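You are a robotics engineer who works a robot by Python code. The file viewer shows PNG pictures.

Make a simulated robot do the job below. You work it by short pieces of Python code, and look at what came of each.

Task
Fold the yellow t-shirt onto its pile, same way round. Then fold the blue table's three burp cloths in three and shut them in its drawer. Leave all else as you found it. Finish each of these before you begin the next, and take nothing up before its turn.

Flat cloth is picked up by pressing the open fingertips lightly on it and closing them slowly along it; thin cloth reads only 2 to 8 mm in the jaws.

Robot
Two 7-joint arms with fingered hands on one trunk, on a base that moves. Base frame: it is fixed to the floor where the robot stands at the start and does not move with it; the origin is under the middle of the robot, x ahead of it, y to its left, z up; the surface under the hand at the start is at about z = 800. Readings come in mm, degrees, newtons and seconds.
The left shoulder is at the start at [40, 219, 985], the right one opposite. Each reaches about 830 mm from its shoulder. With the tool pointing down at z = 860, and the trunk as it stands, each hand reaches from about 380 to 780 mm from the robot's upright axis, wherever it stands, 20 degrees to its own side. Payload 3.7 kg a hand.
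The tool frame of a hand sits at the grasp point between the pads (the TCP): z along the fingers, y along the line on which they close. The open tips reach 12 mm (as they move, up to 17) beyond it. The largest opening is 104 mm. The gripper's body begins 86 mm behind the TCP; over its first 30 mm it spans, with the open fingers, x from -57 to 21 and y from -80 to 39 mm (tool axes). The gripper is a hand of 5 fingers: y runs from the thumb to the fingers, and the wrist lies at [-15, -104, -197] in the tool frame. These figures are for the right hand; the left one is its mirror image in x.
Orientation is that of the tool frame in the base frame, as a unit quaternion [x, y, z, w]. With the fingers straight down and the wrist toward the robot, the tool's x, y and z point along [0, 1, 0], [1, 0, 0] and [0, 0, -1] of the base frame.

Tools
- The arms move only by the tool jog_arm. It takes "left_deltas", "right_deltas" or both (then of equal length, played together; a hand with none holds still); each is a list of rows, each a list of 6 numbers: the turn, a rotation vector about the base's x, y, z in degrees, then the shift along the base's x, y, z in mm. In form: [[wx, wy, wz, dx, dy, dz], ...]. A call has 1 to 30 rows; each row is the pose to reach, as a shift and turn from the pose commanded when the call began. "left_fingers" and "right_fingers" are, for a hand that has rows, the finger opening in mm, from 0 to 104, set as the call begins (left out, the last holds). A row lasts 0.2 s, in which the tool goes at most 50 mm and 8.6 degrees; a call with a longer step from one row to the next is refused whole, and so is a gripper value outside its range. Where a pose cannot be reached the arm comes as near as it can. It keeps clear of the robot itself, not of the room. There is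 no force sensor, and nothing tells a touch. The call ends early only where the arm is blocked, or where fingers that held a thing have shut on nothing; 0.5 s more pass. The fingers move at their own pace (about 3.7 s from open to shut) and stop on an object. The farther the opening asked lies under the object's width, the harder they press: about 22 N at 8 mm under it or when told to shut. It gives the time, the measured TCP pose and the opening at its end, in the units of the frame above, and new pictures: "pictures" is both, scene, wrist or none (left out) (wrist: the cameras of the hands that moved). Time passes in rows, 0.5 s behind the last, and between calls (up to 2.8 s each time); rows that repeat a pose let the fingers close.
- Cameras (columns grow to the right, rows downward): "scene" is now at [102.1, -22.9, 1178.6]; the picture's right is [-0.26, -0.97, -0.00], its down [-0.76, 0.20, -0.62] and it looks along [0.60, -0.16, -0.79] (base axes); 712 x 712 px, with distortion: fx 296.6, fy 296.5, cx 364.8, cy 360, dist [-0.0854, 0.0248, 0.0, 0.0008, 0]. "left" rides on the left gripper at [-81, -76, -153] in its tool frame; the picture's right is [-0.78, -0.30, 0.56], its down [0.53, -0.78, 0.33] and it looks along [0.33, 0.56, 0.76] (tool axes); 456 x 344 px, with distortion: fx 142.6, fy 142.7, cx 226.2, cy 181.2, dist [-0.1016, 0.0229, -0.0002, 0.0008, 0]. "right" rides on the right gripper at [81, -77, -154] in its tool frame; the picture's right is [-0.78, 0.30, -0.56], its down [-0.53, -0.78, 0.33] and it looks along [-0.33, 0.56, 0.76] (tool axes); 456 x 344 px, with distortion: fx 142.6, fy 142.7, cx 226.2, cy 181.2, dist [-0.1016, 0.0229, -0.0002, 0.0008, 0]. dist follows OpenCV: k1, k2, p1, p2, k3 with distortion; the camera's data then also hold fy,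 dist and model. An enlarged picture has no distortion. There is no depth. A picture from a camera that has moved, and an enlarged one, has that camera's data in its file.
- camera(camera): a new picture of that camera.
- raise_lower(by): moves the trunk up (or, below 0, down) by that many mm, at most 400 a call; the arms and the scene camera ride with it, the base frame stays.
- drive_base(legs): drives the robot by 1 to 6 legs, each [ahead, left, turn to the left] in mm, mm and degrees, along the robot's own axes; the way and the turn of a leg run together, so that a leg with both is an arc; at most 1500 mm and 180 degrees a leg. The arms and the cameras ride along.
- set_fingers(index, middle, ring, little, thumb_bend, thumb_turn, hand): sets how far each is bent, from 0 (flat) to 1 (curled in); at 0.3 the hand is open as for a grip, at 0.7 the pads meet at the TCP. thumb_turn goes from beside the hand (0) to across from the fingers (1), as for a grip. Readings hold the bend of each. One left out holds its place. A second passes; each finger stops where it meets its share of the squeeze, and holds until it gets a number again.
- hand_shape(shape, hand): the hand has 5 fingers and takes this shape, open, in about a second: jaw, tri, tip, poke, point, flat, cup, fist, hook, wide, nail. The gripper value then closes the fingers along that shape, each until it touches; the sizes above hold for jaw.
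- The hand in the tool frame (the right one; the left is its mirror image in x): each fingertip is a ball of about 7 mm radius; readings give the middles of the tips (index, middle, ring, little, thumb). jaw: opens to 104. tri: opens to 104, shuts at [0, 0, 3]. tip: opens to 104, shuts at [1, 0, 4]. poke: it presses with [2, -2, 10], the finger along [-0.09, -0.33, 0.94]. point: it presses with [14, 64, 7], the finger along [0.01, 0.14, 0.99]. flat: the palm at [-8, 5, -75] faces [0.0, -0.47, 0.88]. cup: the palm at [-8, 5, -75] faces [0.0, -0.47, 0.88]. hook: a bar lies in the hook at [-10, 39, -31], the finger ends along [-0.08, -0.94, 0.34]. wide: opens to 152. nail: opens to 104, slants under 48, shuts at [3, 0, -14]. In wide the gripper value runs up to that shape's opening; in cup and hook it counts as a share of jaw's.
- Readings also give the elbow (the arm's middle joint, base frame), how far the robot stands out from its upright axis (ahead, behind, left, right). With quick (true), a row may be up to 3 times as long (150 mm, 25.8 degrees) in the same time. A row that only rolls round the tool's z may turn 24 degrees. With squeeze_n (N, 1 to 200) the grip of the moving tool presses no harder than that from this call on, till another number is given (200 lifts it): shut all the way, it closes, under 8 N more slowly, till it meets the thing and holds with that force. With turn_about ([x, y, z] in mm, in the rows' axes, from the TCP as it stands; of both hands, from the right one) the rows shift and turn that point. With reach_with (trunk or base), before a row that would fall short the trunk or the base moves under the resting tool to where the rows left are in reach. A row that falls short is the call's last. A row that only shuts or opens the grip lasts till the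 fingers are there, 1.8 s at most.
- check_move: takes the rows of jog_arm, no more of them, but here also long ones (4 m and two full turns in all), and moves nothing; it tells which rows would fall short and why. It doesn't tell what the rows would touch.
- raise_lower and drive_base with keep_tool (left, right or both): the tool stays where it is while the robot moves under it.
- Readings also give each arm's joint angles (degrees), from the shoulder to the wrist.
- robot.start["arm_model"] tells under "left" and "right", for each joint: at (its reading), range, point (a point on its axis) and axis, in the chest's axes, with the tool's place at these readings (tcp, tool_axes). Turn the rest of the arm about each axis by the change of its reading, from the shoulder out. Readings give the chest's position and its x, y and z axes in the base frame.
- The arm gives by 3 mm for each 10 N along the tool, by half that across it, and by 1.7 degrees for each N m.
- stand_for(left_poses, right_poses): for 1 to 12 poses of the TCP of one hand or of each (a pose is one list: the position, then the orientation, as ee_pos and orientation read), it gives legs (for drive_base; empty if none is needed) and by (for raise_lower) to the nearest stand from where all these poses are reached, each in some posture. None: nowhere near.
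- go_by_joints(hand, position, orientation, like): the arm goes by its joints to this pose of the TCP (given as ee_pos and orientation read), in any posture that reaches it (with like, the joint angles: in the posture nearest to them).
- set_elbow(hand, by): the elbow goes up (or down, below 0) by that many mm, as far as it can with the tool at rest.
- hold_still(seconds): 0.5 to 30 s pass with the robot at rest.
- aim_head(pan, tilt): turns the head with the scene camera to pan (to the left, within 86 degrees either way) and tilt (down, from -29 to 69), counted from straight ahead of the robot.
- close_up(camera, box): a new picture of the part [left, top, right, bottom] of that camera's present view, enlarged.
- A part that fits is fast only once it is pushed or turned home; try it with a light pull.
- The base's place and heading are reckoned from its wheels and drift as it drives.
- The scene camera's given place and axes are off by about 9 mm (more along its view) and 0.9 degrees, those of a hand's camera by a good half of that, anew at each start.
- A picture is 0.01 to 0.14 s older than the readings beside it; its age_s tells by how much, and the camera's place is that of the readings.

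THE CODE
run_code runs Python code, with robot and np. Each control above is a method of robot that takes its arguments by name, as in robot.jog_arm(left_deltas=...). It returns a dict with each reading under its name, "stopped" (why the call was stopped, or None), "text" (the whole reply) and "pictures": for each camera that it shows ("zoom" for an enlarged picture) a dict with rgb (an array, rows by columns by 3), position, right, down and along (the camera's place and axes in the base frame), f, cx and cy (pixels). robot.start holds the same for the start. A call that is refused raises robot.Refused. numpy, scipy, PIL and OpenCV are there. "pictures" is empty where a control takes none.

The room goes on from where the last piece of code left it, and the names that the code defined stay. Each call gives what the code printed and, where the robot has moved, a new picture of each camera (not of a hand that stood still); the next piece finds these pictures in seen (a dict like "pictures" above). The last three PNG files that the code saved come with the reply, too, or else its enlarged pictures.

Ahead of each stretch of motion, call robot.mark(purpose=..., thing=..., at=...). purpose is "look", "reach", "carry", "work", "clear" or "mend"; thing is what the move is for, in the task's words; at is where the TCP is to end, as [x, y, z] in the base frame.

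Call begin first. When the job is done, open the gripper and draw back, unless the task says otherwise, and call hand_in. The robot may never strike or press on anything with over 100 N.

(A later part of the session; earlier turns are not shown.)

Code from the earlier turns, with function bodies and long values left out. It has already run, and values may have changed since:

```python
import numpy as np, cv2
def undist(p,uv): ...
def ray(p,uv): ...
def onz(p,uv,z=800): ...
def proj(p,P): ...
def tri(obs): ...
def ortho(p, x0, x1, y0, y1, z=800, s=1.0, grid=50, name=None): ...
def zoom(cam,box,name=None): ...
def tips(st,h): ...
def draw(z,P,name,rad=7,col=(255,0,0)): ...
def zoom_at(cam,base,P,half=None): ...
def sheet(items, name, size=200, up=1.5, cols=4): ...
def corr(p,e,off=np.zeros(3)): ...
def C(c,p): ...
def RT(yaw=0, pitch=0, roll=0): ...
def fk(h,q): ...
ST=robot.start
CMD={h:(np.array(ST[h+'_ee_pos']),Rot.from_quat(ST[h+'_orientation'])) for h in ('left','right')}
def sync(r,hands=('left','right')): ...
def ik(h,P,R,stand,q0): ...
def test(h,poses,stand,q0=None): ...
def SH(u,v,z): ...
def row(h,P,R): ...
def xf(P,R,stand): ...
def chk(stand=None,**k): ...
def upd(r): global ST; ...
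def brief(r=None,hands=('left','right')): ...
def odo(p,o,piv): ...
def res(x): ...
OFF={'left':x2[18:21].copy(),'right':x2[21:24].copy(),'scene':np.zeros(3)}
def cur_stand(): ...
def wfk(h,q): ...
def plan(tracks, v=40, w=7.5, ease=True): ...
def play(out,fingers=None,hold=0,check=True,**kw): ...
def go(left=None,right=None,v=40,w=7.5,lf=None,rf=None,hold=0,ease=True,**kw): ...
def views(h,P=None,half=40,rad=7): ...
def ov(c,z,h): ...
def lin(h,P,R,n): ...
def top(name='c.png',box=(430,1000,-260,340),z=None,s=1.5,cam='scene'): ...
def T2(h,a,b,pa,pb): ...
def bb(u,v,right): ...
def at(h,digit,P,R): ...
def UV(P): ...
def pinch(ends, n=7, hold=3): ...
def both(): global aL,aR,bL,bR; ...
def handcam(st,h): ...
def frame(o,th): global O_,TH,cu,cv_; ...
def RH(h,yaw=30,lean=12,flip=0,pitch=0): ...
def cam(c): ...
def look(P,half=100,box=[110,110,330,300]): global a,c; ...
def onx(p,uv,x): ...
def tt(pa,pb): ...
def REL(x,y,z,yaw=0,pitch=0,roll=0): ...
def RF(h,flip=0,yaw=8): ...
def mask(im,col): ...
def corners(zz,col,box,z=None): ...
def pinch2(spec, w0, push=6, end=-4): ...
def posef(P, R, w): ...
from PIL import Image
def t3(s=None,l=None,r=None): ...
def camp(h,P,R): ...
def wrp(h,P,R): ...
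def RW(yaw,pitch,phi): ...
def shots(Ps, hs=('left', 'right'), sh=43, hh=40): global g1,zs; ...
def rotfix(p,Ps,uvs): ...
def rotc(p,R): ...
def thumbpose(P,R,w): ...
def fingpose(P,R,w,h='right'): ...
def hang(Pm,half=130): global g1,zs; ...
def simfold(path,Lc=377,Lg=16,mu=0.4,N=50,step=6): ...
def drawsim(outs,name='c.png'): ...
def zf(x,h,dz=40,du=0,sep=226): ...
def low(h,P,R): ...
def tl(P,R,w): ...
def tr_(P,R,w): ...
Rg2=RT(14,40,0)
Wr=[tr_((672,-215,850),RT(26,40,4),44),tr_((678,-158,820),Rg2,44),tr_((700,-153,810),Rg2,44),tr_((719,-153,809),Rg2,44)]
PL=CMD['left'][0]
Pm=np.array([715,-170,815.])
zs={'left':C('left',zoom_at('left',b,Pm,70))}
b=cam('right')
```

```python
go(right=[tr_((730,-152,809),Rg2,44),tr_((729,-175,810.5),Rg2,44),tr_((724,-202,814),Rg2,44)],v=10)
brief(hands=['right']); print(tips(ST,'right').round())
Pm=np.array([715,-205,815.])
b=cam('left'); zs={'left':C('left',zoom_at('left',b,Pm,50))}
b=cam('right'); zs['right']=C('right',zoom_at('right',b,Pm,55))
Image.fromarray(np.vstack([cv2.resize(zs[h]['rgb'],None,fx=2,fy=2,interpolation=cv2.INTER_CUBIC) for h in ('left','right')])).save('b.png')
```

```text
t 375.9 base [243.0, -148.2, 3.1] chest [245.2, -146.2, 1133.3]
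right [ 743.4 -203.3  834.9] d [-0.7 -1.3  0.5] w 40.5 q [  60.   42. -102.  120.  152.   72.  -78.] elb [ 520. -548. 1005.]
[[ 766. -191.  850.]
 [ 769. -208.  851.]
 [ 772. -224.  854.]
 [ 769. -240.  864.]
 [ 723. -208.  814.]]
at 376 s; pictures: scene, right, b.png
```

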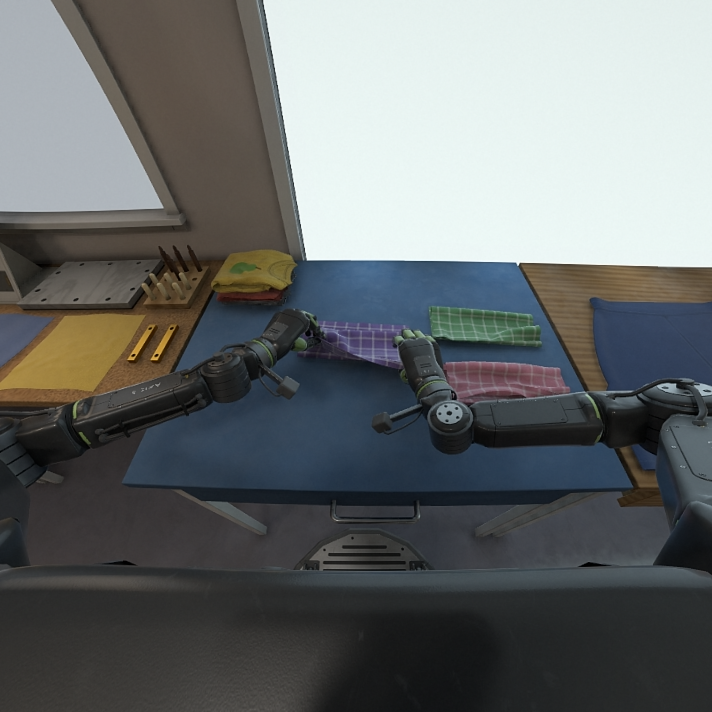

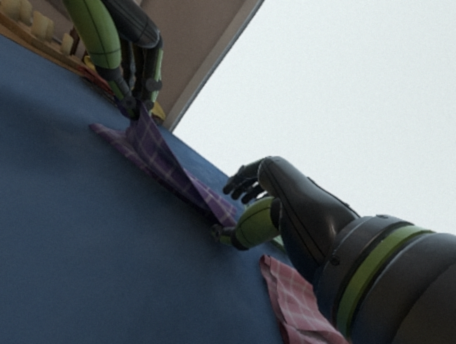

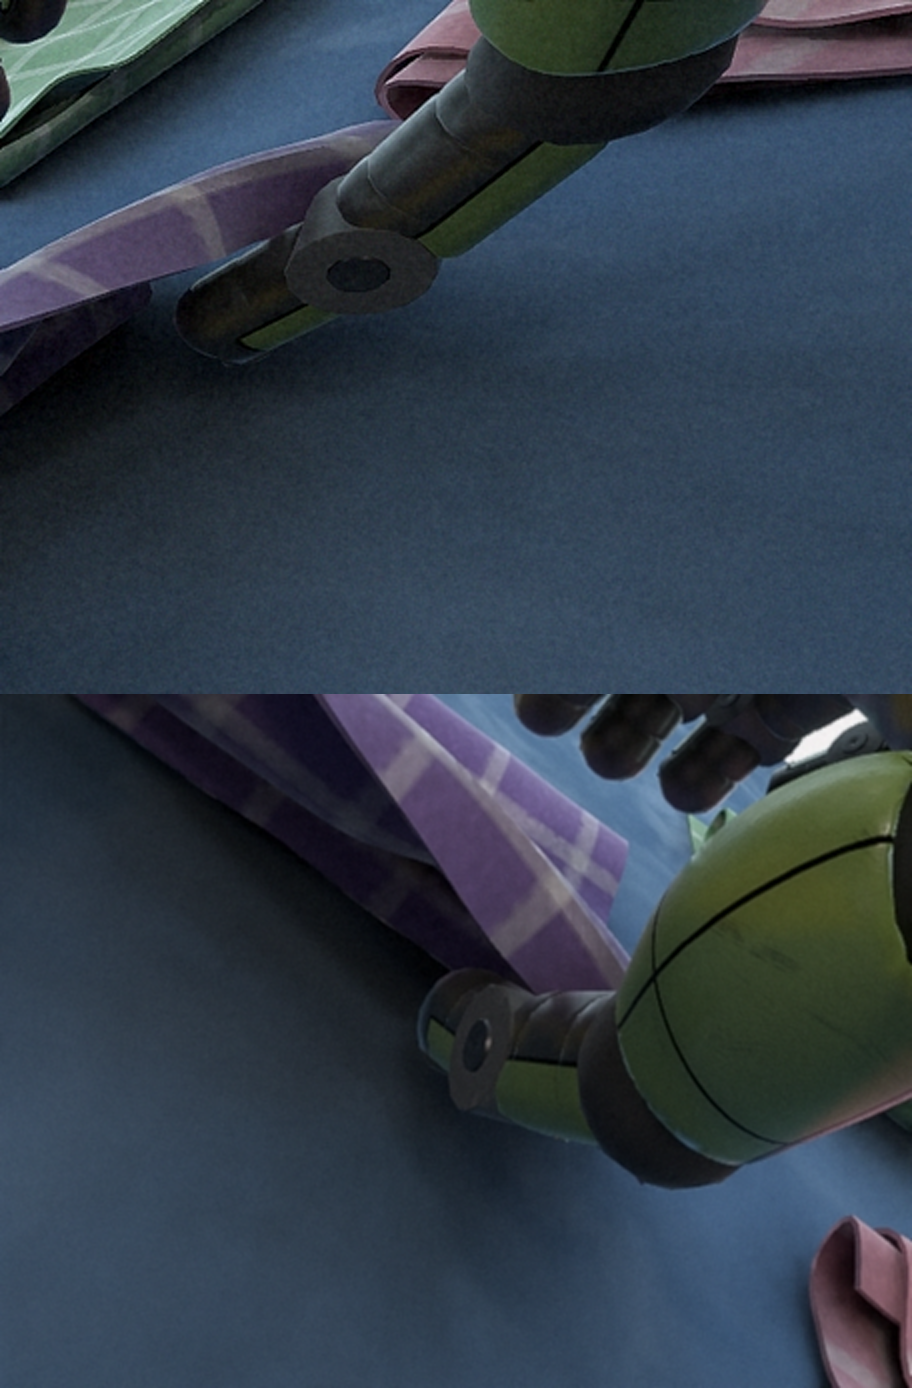

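```python
P0=CMD['right'][0]
play({'right':lin('right',P0+[-5,-3,2],Rg2,8)},{'right':0},hold=3)
print(ST['right_fingertips'])
go(right=[(np.array([765,-212,868.]),RT(14,36,6))],left=[(np.array([772,-8,872.]),RT(-16,36,-8))],v=14)
brief(); print(ST['right_fingertips'])
hang(np.array([790,-110,850.]),90)
Pm=np.array([765,-210,865.])
b=cam('left'); zs={'left':C('left',zoom_at('left',b,Pm,50))}
b=cam('right'); zs['right']=C('right',zoom_at('right',b,Pm,55))
Image.fromarray(np.vstack([cv2.resize(zs[h]['rgb'],None,fx=2,fy=2,interpolation=cv2.INTER_CUBIC) for h in ('left','right')])).save('b.png')
```

```text
[[5.4, 0.9, 4.6], [-8.6, 1.8, 5.2], [-27.1, -0.2, -0.4], [-42.0, 1.0, -12.9], [-0.9, -4.9, 3.5]]
t 381.4 base [243.0, -148.2, 3.1] chest [245.7, -145.9, 1133.5]
left [771.2 -10.8 872.4] d [-0.8 -2.8  0.4] w 0.0 q [ 51.  52. -76. 116.  -8. -36.  84.] elb [ 423.  323. 1006.]
right [ 765.8 -212.3  868.6] d [ 0.8 -0.3  0.6] w 0.0 q [  79.   45. -113.  121.  164.   62.  -69.] elb [ 538. -562. 1082.]
[[6.6, 1.5, 4.3], [-8.6, 1.8, 5.2], [-27.1, -0.2, -0.4], [-42.0, 1.0, -12.9], [-0.9, -4.9, 3.5]]
at 382 s; pictures: scene, right, left, a.png, b.png
```

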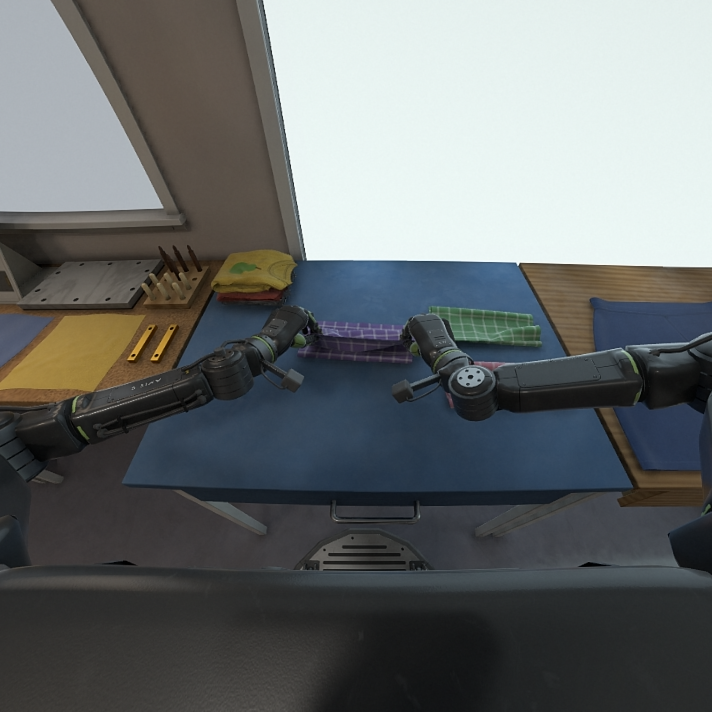

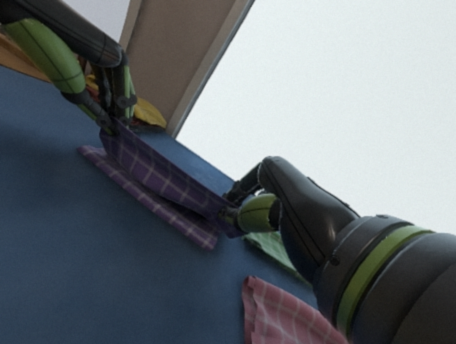

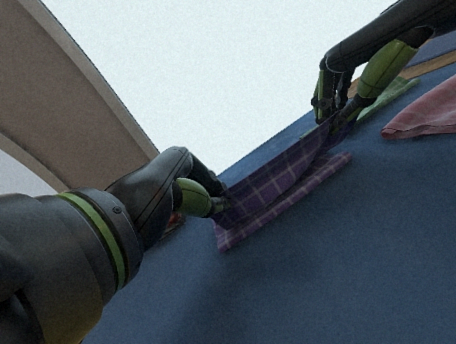

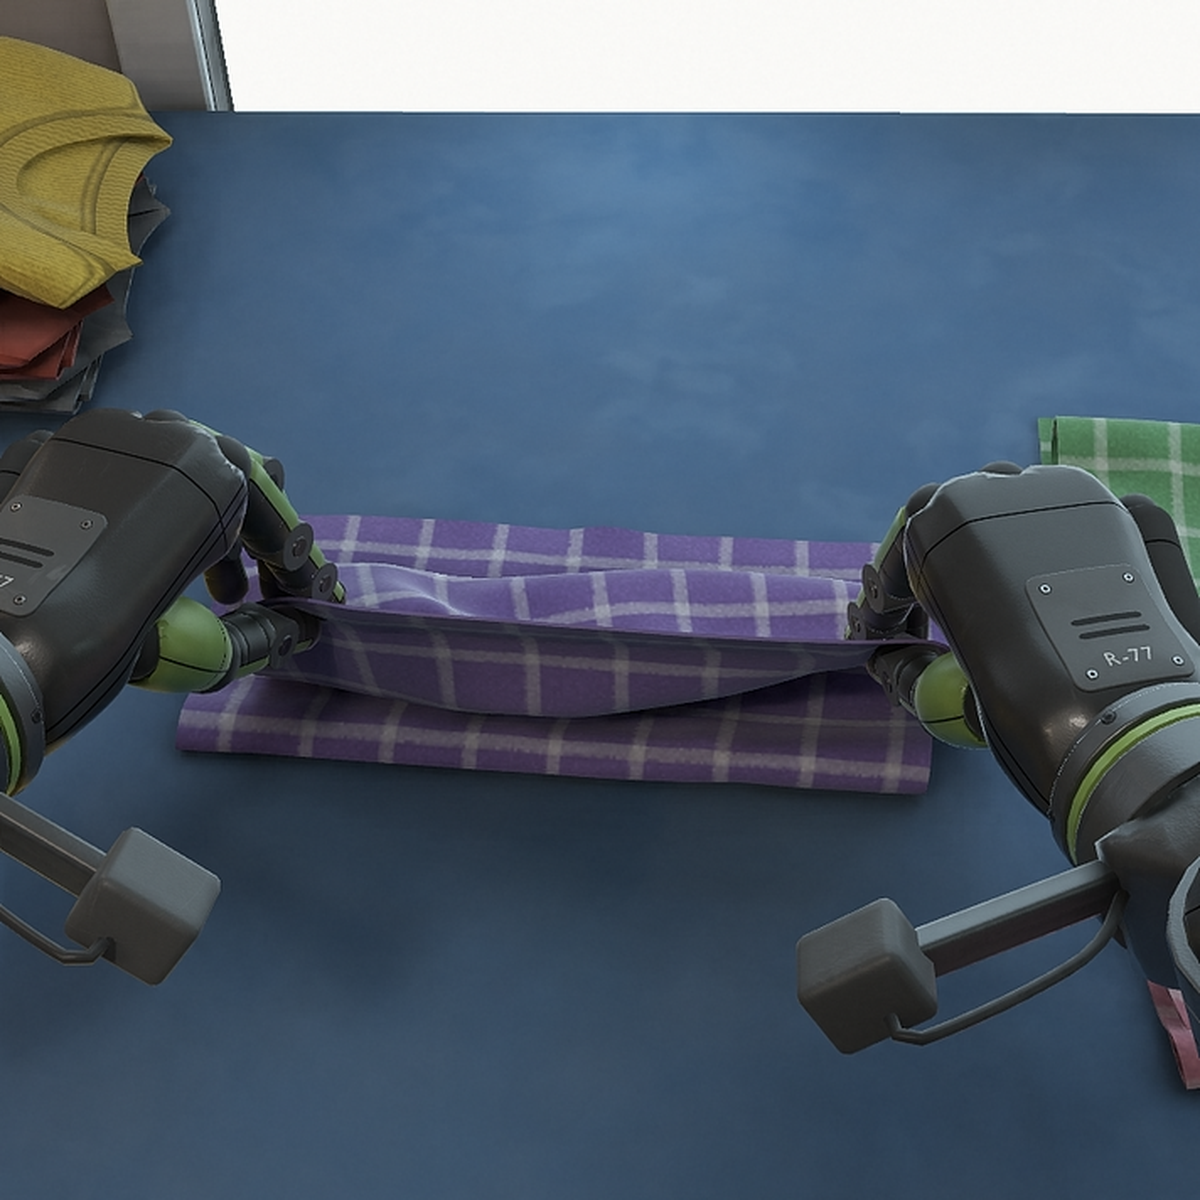

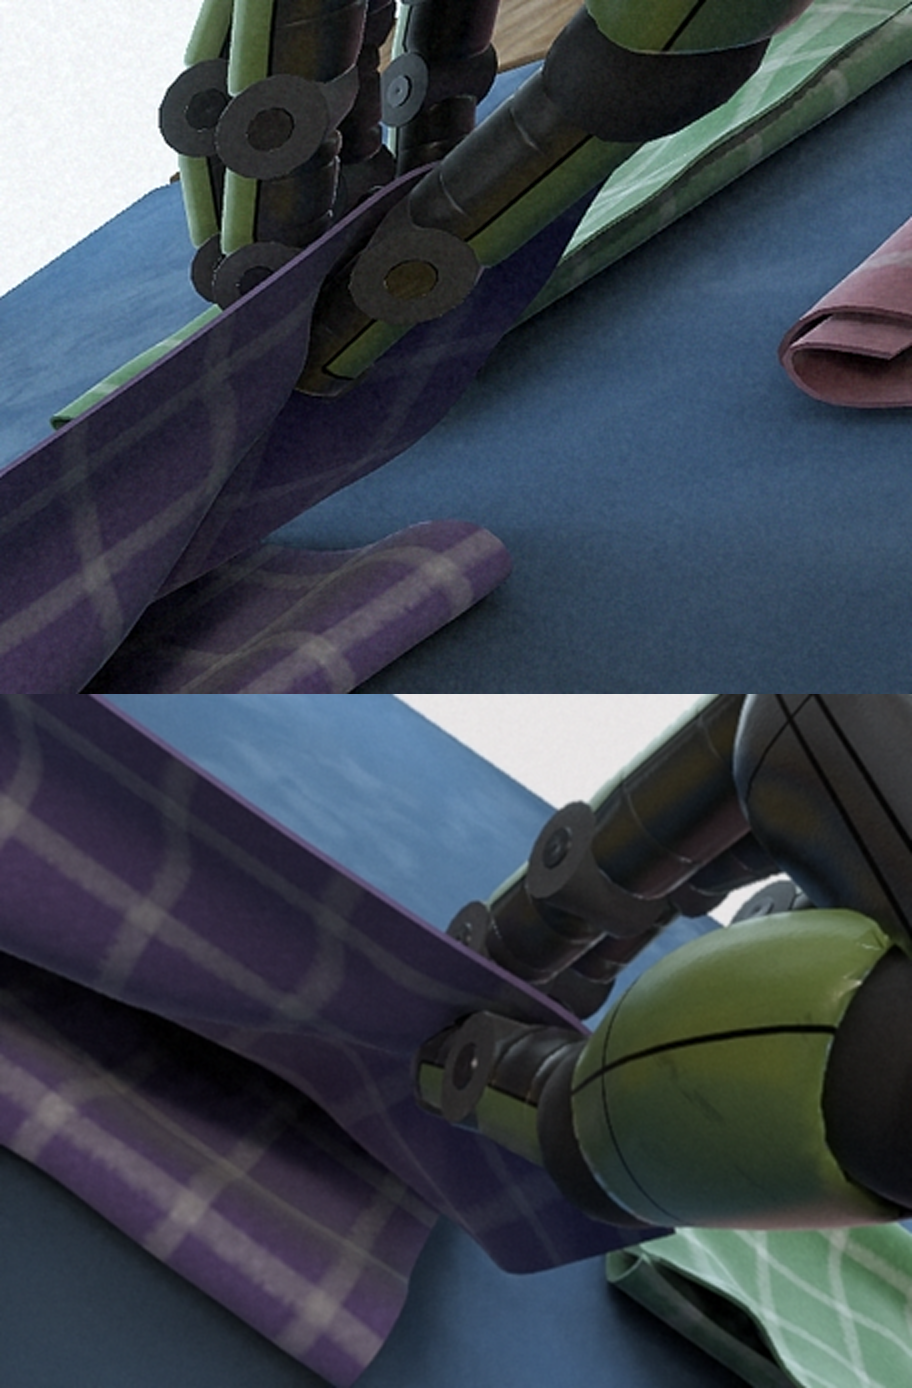

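```python
YL=5
W_=[zf(x,h,dz,sep=198) for x,h,dz in [(830,112,3),(900,122,4),(940,114,5)]]
RL_=[RT(-16,28,-10),RT(-16,20,-12),RT(-16,16,-12)]
RR_=[RT(20,28,10),RT(20,20,14),RT(20,16,14)]
robot.mark(purpose='work',thing='purple burp cloth',at=W_[-1][0].tolist())
go(left=[(a,R) for (a,b),R in zip(W_,RL_)],right=[(b,R) for (a,b),R in zip(W_,RR_)],v=20)
brief(); print(ST['right_fingertips'])
zz=top('c.png',box=(680,1040,-300,80),z=806,s=2.5)
```

```text
right hand would fall short: row 1, 2, 3, 4, 5, 6, 7, 8, 9, 10, 11 (row 1: joint 5 at its end (1 is at the shoulder); short by 10.0 mm and 2.0 degrees; another posture of the arm reaches the last pose; with reach_with the robot looks for a place from which the rows are in reach)
left fingertips at the last pose, as now bent (base frame): [[942.0, -4.0, 911.0], [948.0, 11.0, 907.0], [949.0, 30.0, 908.0], [953.0, 46.0, 918.0], [934.0, 5.0, 907.0]]
right fingertips at the last pose, as now bent (base frame): [[935.0, -188.0, 906.0], [941.0, -201.0, 902.0], [946.0, -219.0, 902.0], [950.0, -236.0, 910.0], [931.0, -197.0, 904.0]]
Traceback (most recent call last):
  File "code159", line 6, in <module>
    go(left=[(a,R) for (a,b),R in zip(W_,RL_)],right=[(b,R) for (a,b),R in zip(W_,RR_)],v=20)
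    ~~^^^^^^^^^^^^^^^^^^^^^^^^^^^^^^^^^^^^^^^^^^^^^^^^^^^^^^^^^^^^^^^^^^^^^^^^^^^^^^^^^^^^^^^
  File "code16", line 44, in go
    return play(plan(tr,v,w,ease),f,hold,**kw)
  File "code16", line 33, in play
    if 'every row is in reach' not in c['text']: print(c['text']); raise RuntimeError('out of reach')
                                                                   ^^^^^^^^^^^^^^^^^^^^^^^^^^^^^^^^^^
RuntimeError: out of reach
at 382 s; pictures: scene
```

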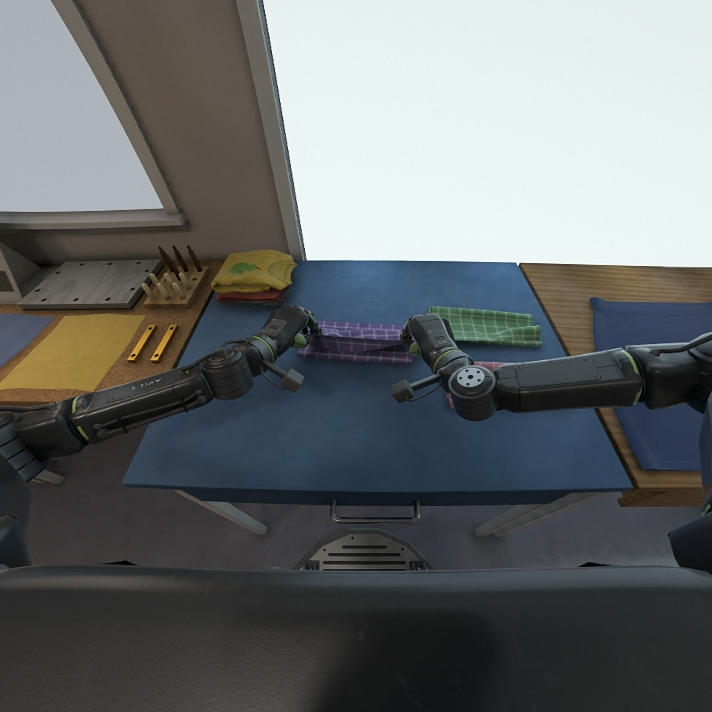

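```python
def trial(L,R,v=20,w=7.5):
    out=plan({k:x for k,x in (('left',L),('right',R)) if x},v,w)
    n=len(next(iter(out.values()))); idx=np.unique(np.round(np.linspace(0,n-1,min(n,30))).astype(int))
    c=robot.check_move(**{h+'_deltas':[row(h,*out[h][i]) for i in idx] for h in out}); return n,c['text'].split('\n')[0][:170]
W_=[zf(x,h,dz,sep=198) for x,h,dz in [(790,88,3),(835,112,3),(900,122,4),(940,114,5)]]
RL_=[RT(-16,33,-9),RT(-16,28,-10),RT(-16,20,-12),RT(-16,16,-12)]
for RR_ in ([RT(22,40,10),RT(30,42,14),RT(34,36,20),RT(33,26,24)],[RT(20,40,8),RT(26,44,10),RT(30,42,14),RT(30,34,16)],[RT(20,38,14),RT(24,38,24),RT(26,32,30),RT(26,24,30)]):
    print(trial([(a,R) for (a,b),R in zip(W_,RL_)],[(b,R) for (a,b),R in zip(W_,RR_)]))
    test('right',[(b,R) for (a,b),R in zip(W_,RR_)],cur_stand())
```

```text
(11, 'every row is in reach')
right [ 784.8 -190.1  884. ] [  74.   48. -105.  114.  156.   43.  -67.] err 0.0 elbow [ 525. -571. 1067.]
right [ 829.8 -191.2  908. ] [  80.   48. -107.  101.  137.   21.  -43.] err 0.0 elbow [ 532. -570. 1091.]
right [ 894.8 -192.9  917. ] [ 57.  37. -60.  76. 104. -22. -26.] err 0.0 elbow [ 534. -523. 1000.]
right [ 934.8 -194.   908. ] [ 59.  23. -43.  55.  93. -44. -27.] err 0.0 elbow [ 565. -456.  993.]
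(11, 'every row is in reach')
right [ 784.8 -190.1  884. ] [  71.   47. -101.  116.  159.   49.  -73.] err 0.0 elbow [ 525. -567. 1054.]
right [ 829.8 -191.2  908. ] [  78.   47. -105.  105.  148.   32.  -58.] err 0.0 elbow [ 533. -566. 1080.]
right [ 894.8 -192.9  917. ] [  79.   41. -101.   85.  123.   11.  -28.] err 0.0 elbow [ 552. -543. 1083.]
right [ 934.8 -194.   908. ] [ 64.  33. -69.  69.  93. -17. -13.] err 0.0 elbow [ 556. -504. 1021.]
(11, 'every row is in reach')
right [ 784.8 -190.1  884. ] [  77.   48. -108.  114.  157.   41.  -62.] err 0.0 elbow [ 528. -572. 1079.]
right [ 829.8 -191.2  908. ] [  82.   48. -108.   99.  134.   17.  -30.] err 0.0 elbow [ 533. -570. 1096.]
right [ 894.8 -192.9  917. ] [ 57.  36. -59.  75. 103. -24. -17.] err 0.0 elbow [ 535. -521.  998.]
right [ 934.8 -194.   908. ] [ 58.  23. -44.  57.  92. -42. -18.] err 0.0 elbow [ 562. -460.  990.]
at 382 s; pictures: scene
```

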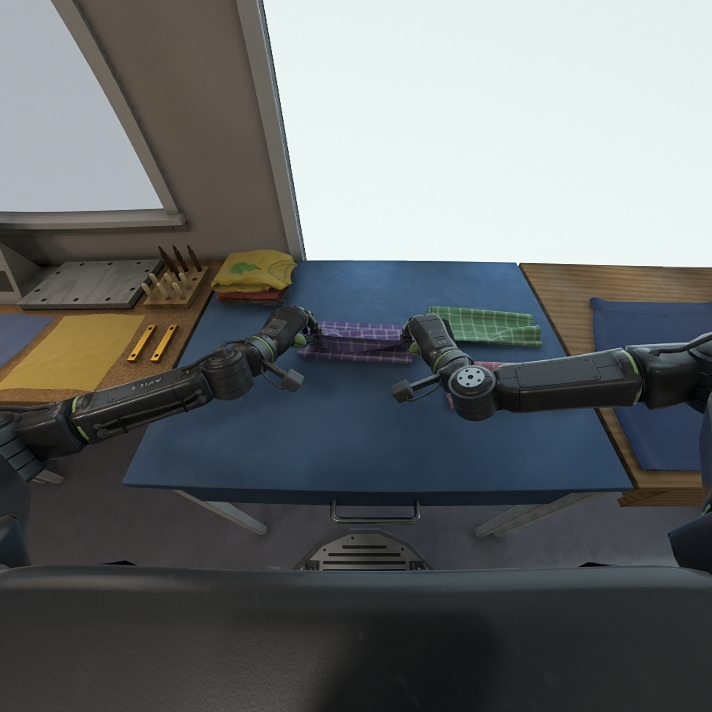

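```python
RR_=[RT(21,39,11),RT(26,40,18),RT(28,35,22),RT(24,24,20)]
go(left=[(a,R) for (a,b),R in zip(W_,RL_)],right=[(b,R) for (a,b),R in zip(W_,RR_)],v=20)
brief(); print(ST['right_fingertips'])
zz=top('c.png',box=(680,1040,-300,80),z=806,s=2.5)
```

```text
t 384.4 base [243.0, -148.2, 3.1] chest [247.3, -146.6, 1135.3]
left [940.7   2.3 913.8] d [ 0.7 -1.7  0.8] w 0.0 q [  91.   29. -106.   64.   92.  -22.   21.] elb [ 551.  226. 1136.]
right [ 935.3 -196.1  908.1] d [ 0.5 -2.1  0.1] w 0.0 q [  93.   31. -116.   69.  139.   -5.  -18.] elb [ 585. -493. 1140.]
[[6.6, 1.5, 4.3], [-8.6, 1.8, 5.2], [-27.1, -0.2, -0.4], [-42.0, 1.0, -12.9], [-0.9, -4.9, 3.5]]
at 384 s; pictures: scene, right, left, c.png
```

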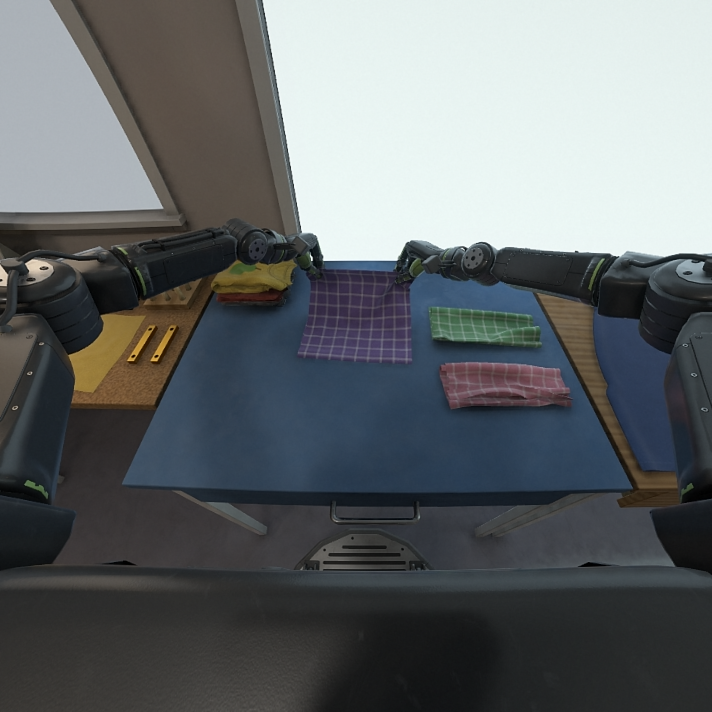

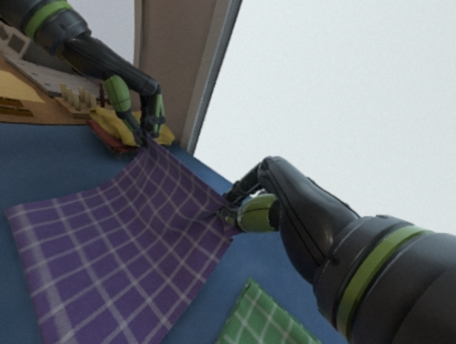

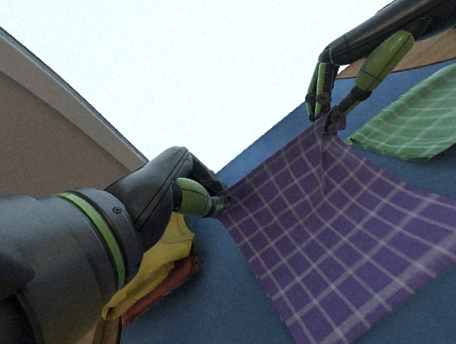

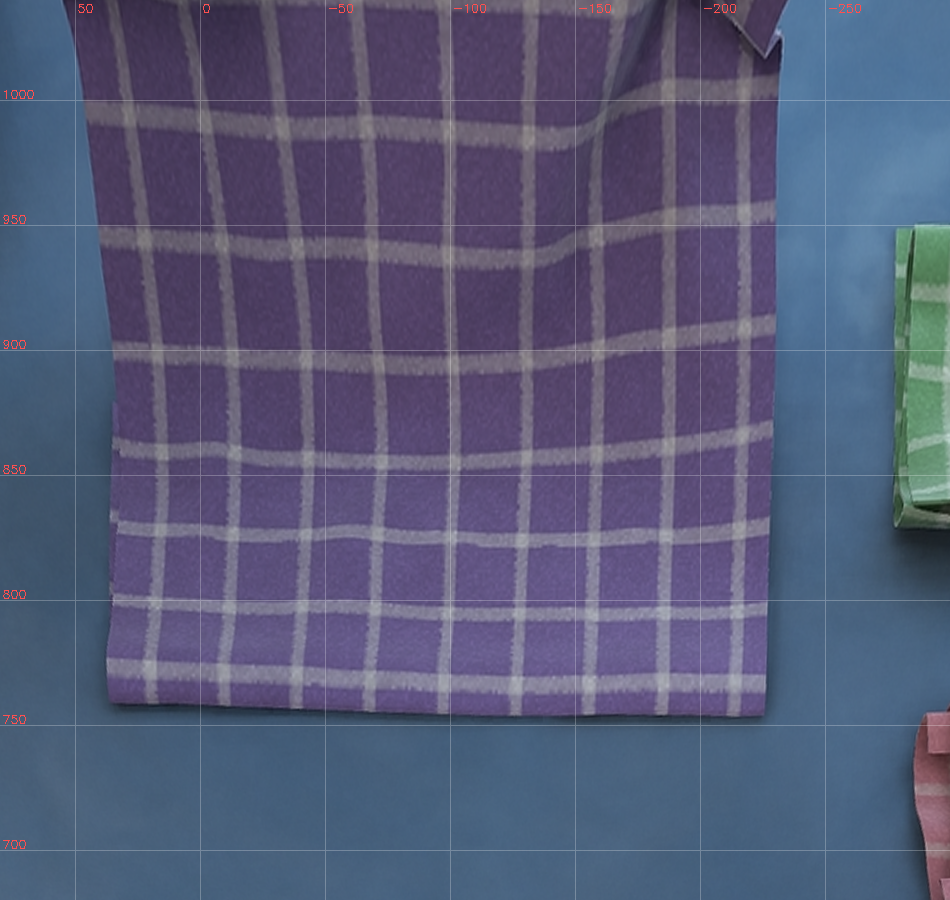

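```python
YL=6
W_=[zf(x,h,dz,du=du,sep=198) for x,h,dz,du in [(943,88,5,0),(912,65,4,2),(848,44,1,5),(790,32,0,6)]]
RL_=[RT(-16,15,-12),RT(-16,19,-12),RT(-15,32,-11),RT(-14,40,-9)]
RR_=[RT(24,22,20),RT(24,26,18),RT(23,35,14),RT(22,42,10)]
go(left=[(a,R) for (a,b),R in zip(W_,RL_)],right=[(b,R) for (a,b),R in zip(W_,RR_)],v=18)
brief(); print(ST['right_fingertips'])
zz=top('c.png',box=(680,1040,-300,80),z=808,s=2.5)
zs={}
for h in ('left','right'):
    b=cam(h); zs[h]=C(h,zoom_at(h,b,np.array(ST['right_ee_pos']),50))
Image.fromarray(np.vstack([cv2.resize(zs[h]['rgb'],None,fx=2,fy=2,interpolation=cv2.INTER_CUBIC) for h in ('left','right')])).save('b.png')
```

```text
t 387.3 base [243.0, -148.2, 3.1] chest [245.5, -146.6, 1132.9]
left [790.1   8.9 831.2] d [0.1 0.  0.2] w 0.0 q [ 32.  47. -58. 106. -18. -26.  80.] elb [389. 302. 946.]
right [ 790.4 -191.1  831.5] d [-0.4 -1.9  0.5] w 0.0 q [  80.   40. -123.  107.  141.   50.  -46.] elb [ 552. -542. 1078.]
[[6.6, 1.5, 4.3], [-8.6, 1.8, 5.2], [-27.1, -0.2, -0.4], [-42.0, 1.0, -12.9], [-0.9, -4.9, 3.5]]
at 388 s; pictures: scene, right, left, c.png, b.png
```

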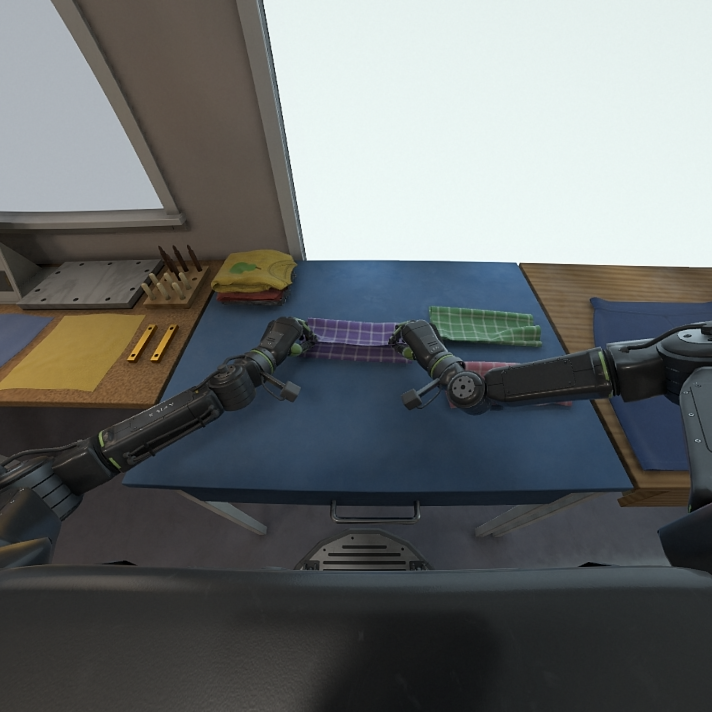

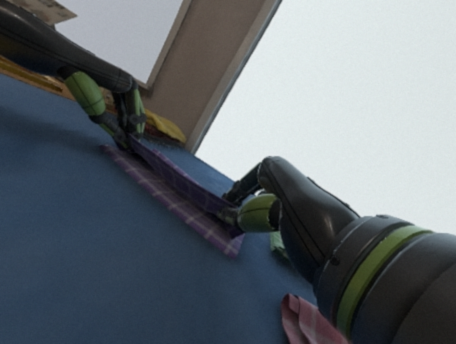

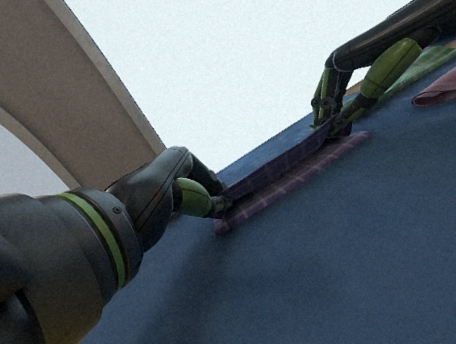

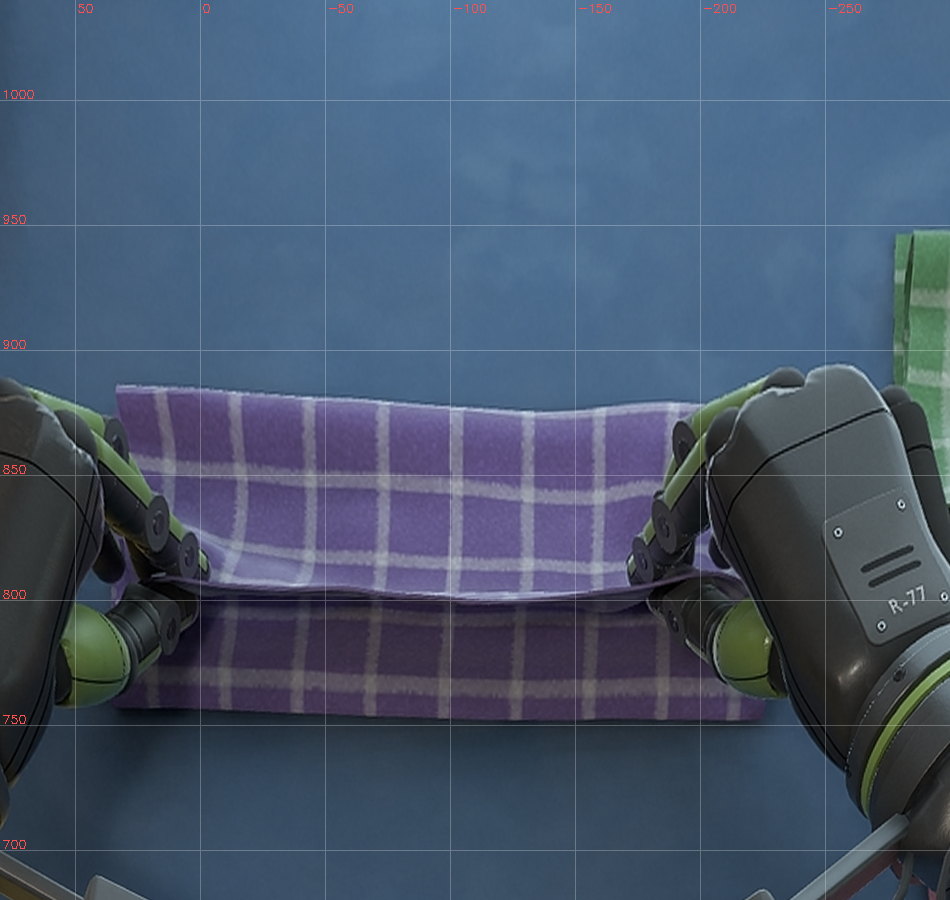

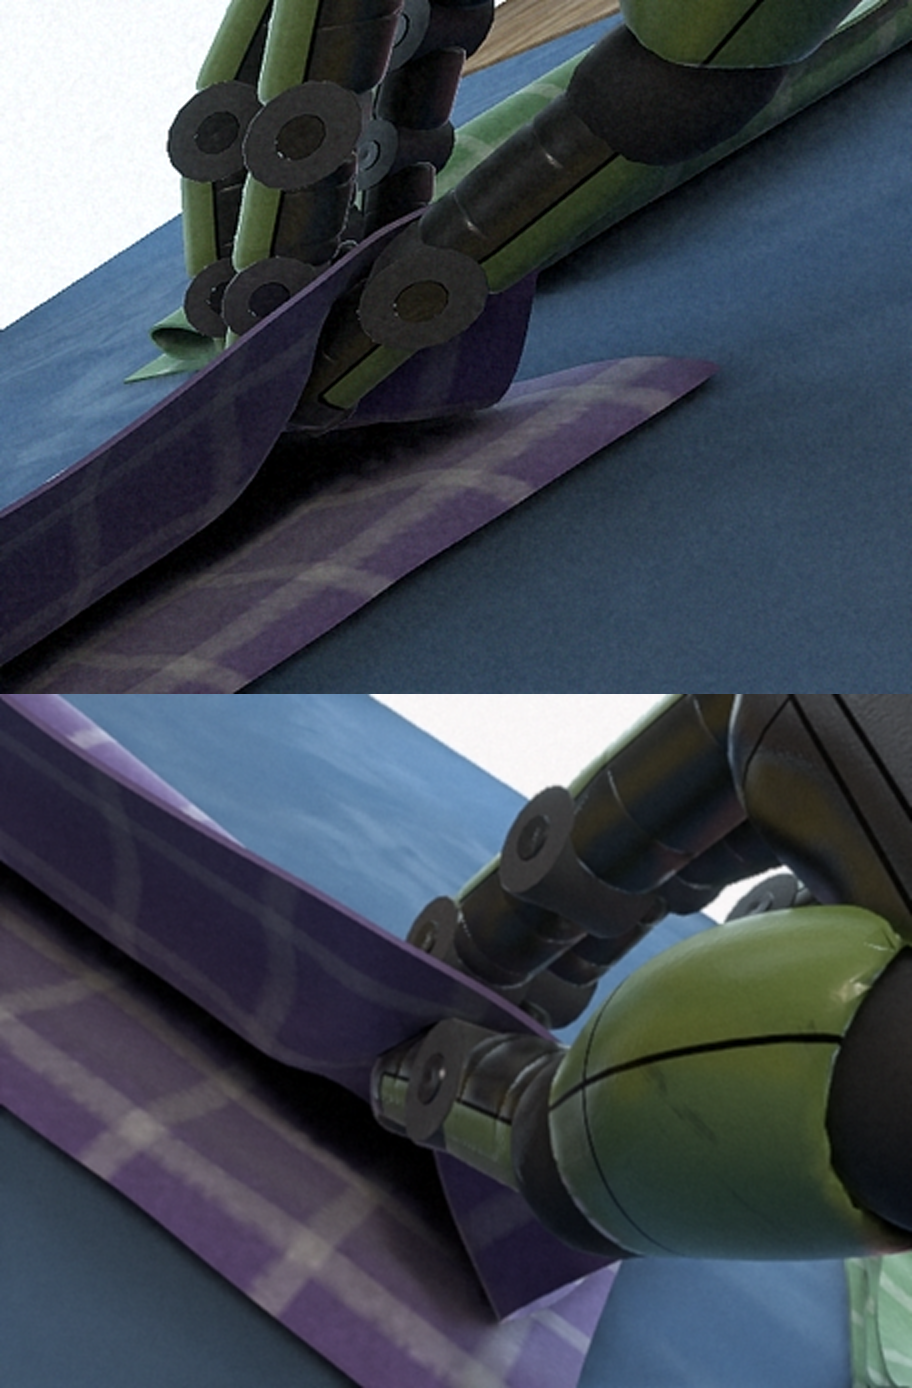

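```python
a,RL=CMD['left'];b_,RR=CMD['right']
robot.mark(purpose='clear',thing='purple burp cloth',at=(a+[-40,45,40]).tolist())
play({'left':[(a+d,RL) for d in ([0,0,1],[0,0,3],[0,1,5],[-2,3,6],[-7,9,7],[-14,18,8],[-21,28,10])],
      'right':[(b_+d,RR) for d in ([0,0,1],[0,0,3],[0,-1,5],[-2,-3,6],[-7,-9,7],[-14,-18,8],[-21,-28,10])]},{'left':26,'right':26})
brief()
zz=top('c.png',box=(680,1040,-300,80),z=808,s=2.5)
zs={}
for h in ('left','right'):
    b=cam(h); zs[h]=C(h,zoom_at(h,b,np.array(ST[h+'_ee_pos']),70))
Image.fromarray(np.vstack([cv2.resize(zs[h]['rgb'],None,fx=2,fy=2,interpolation=cv2.INTER_CUBIC) for h in ('left','right')])).save('b.png')
```

```text
t 389.5 base [243.0, -148.2, 3.1] chest [245.3, -146.5, 1132.9]
left [769.   35.6 841.8] d [ 0.  -1.3  0.8] w 25.6 q [ 29.  53. -55. 111. -18. -25.  82.] elb [365. 324. 961.]
right [ 769.7 -217.8  841.1] d [-0.1 -0.6  0.1] w 27.1 q [  81.   47. -124.  113.  139.   50.  -47.] elb [ 532. -571. 1086.]
at 389 s; pictures: scene, right, left, c.png, b.png
```

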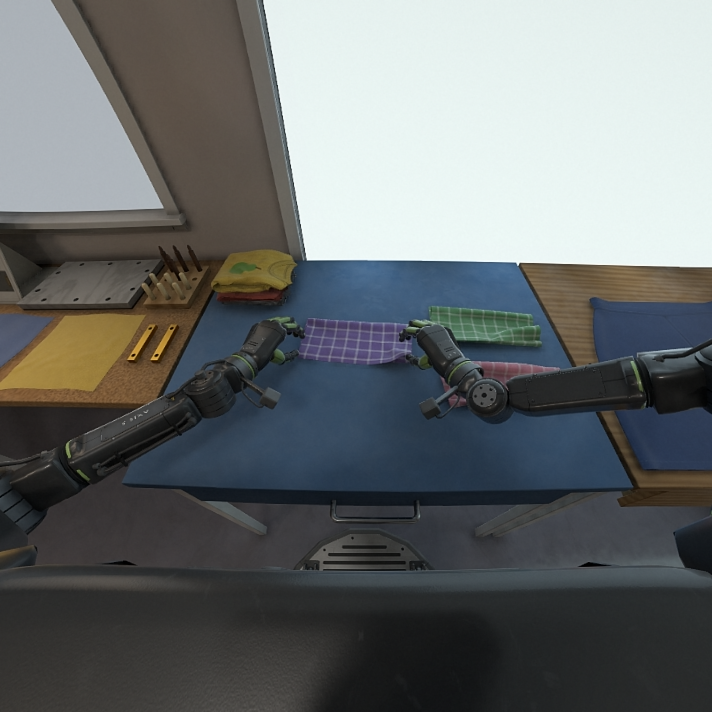

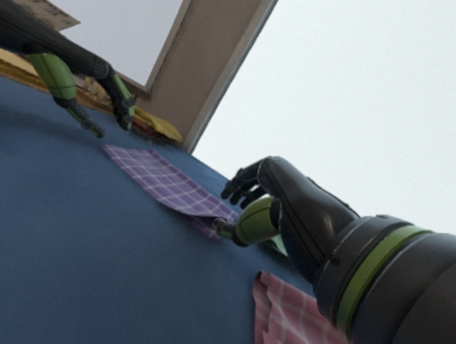

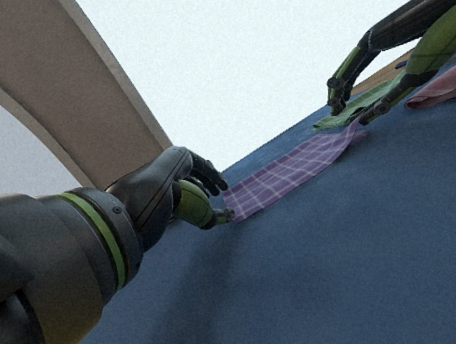

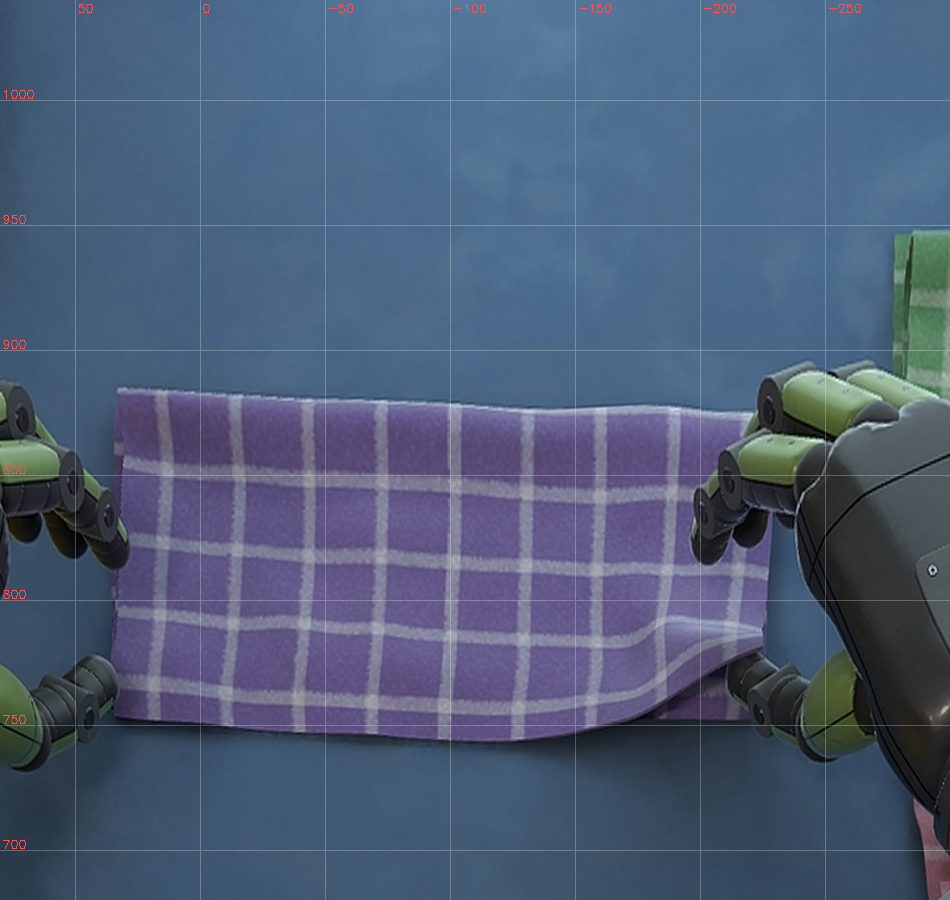

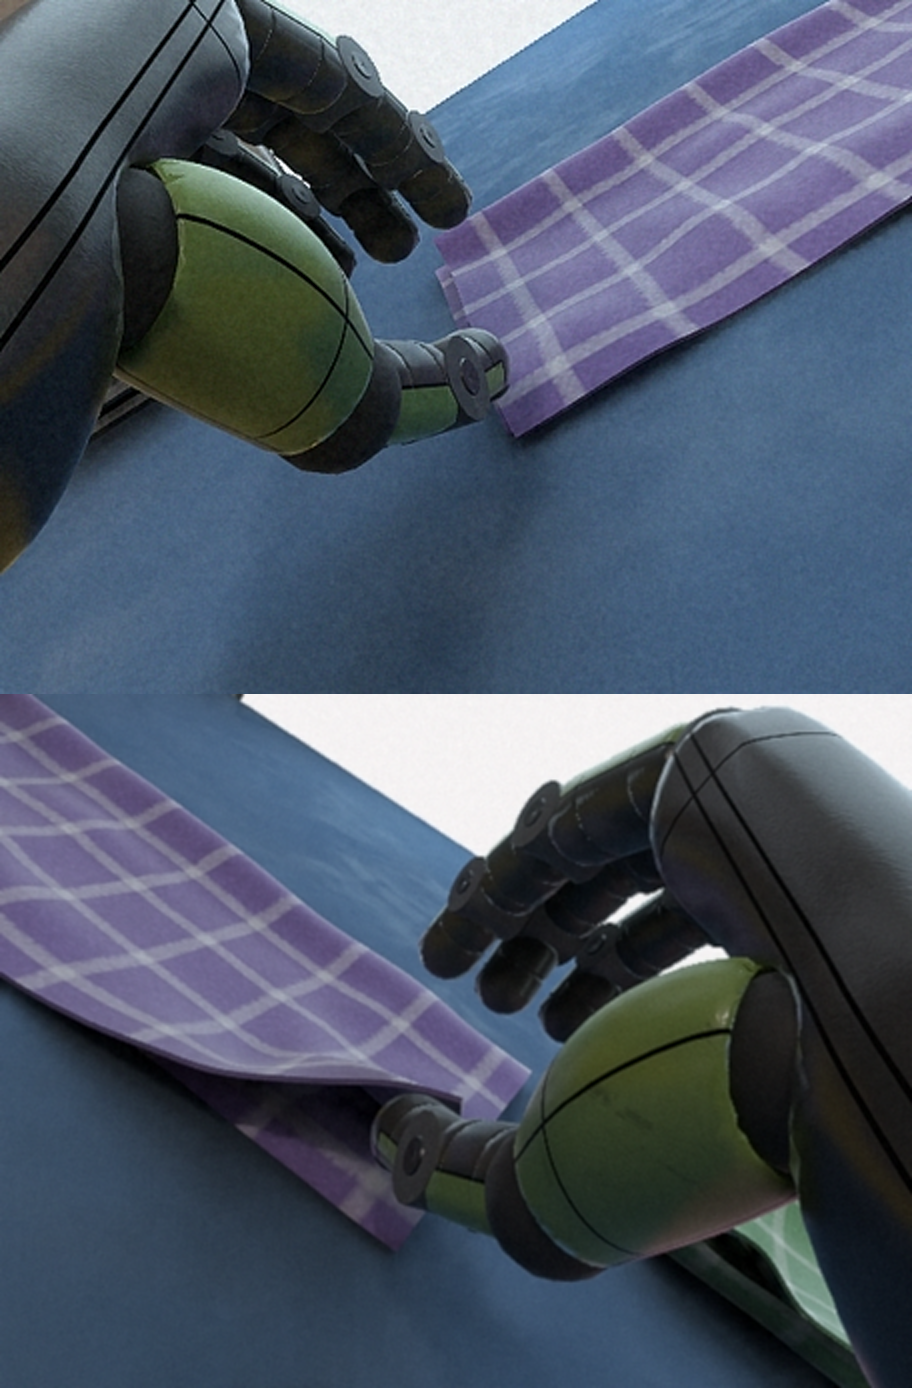

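```python
a,RL=CMD['left'];b_,RR=CMD['right']
go(left=[(a+[-10,12,8],RL),(a+[-22,22,60],RT(-14,36,-10))],right=[(b_+[-16,-20,2],RR),(b_+[-26,-34,60],RT(26,38,16))],v=[12,26])
zz=top('c.png',box=(680,1040,-300,80),z=808,s=2.5)
robot.mark(purpose='mend',thing='pink burp cloth',at=[680,-550,830])
r=robot.drive_base(legs=[[-137,-260,0]]); upd(r); sync(r); brief()
Pm=np.array([700,-430,815.])
hang(Pm,95)
zs={}
for h,P in (('left',(690,-330,815)),('right',(690,-530,815))):
    b=cam(h); zs[h]=C(h,zoom_at(h,b,np.array(P,float),60))
Image.fromarray(np.vstack([cv2.resize(zs[h]['rgb'],None,fx=2,fy=2,interpolation=cv2.INTER_CUBIC) for h in ('left','right')])).save('b.png')
```

```text
t 393.5 base [118.2, -417.2, 3.3] chest [123.1, -417.7, 1133.3]
left [ 624.7 -213.1  901.7] d [0. 0. 0.] w 25.6 q [ 40.  65. -60. 121.   2. -29.  76.] elb [ 238.   89. 1027.]
right [ 621.3 -524.2  901.3] d [0. 0. 0.] w 27.1 q [  89.   63. -121.  121.  138.   28.  -44.] elb [ 349. -899. 1121.]
at 394 s; pictures: scene, right, left, c.png, a.png, b.png
```

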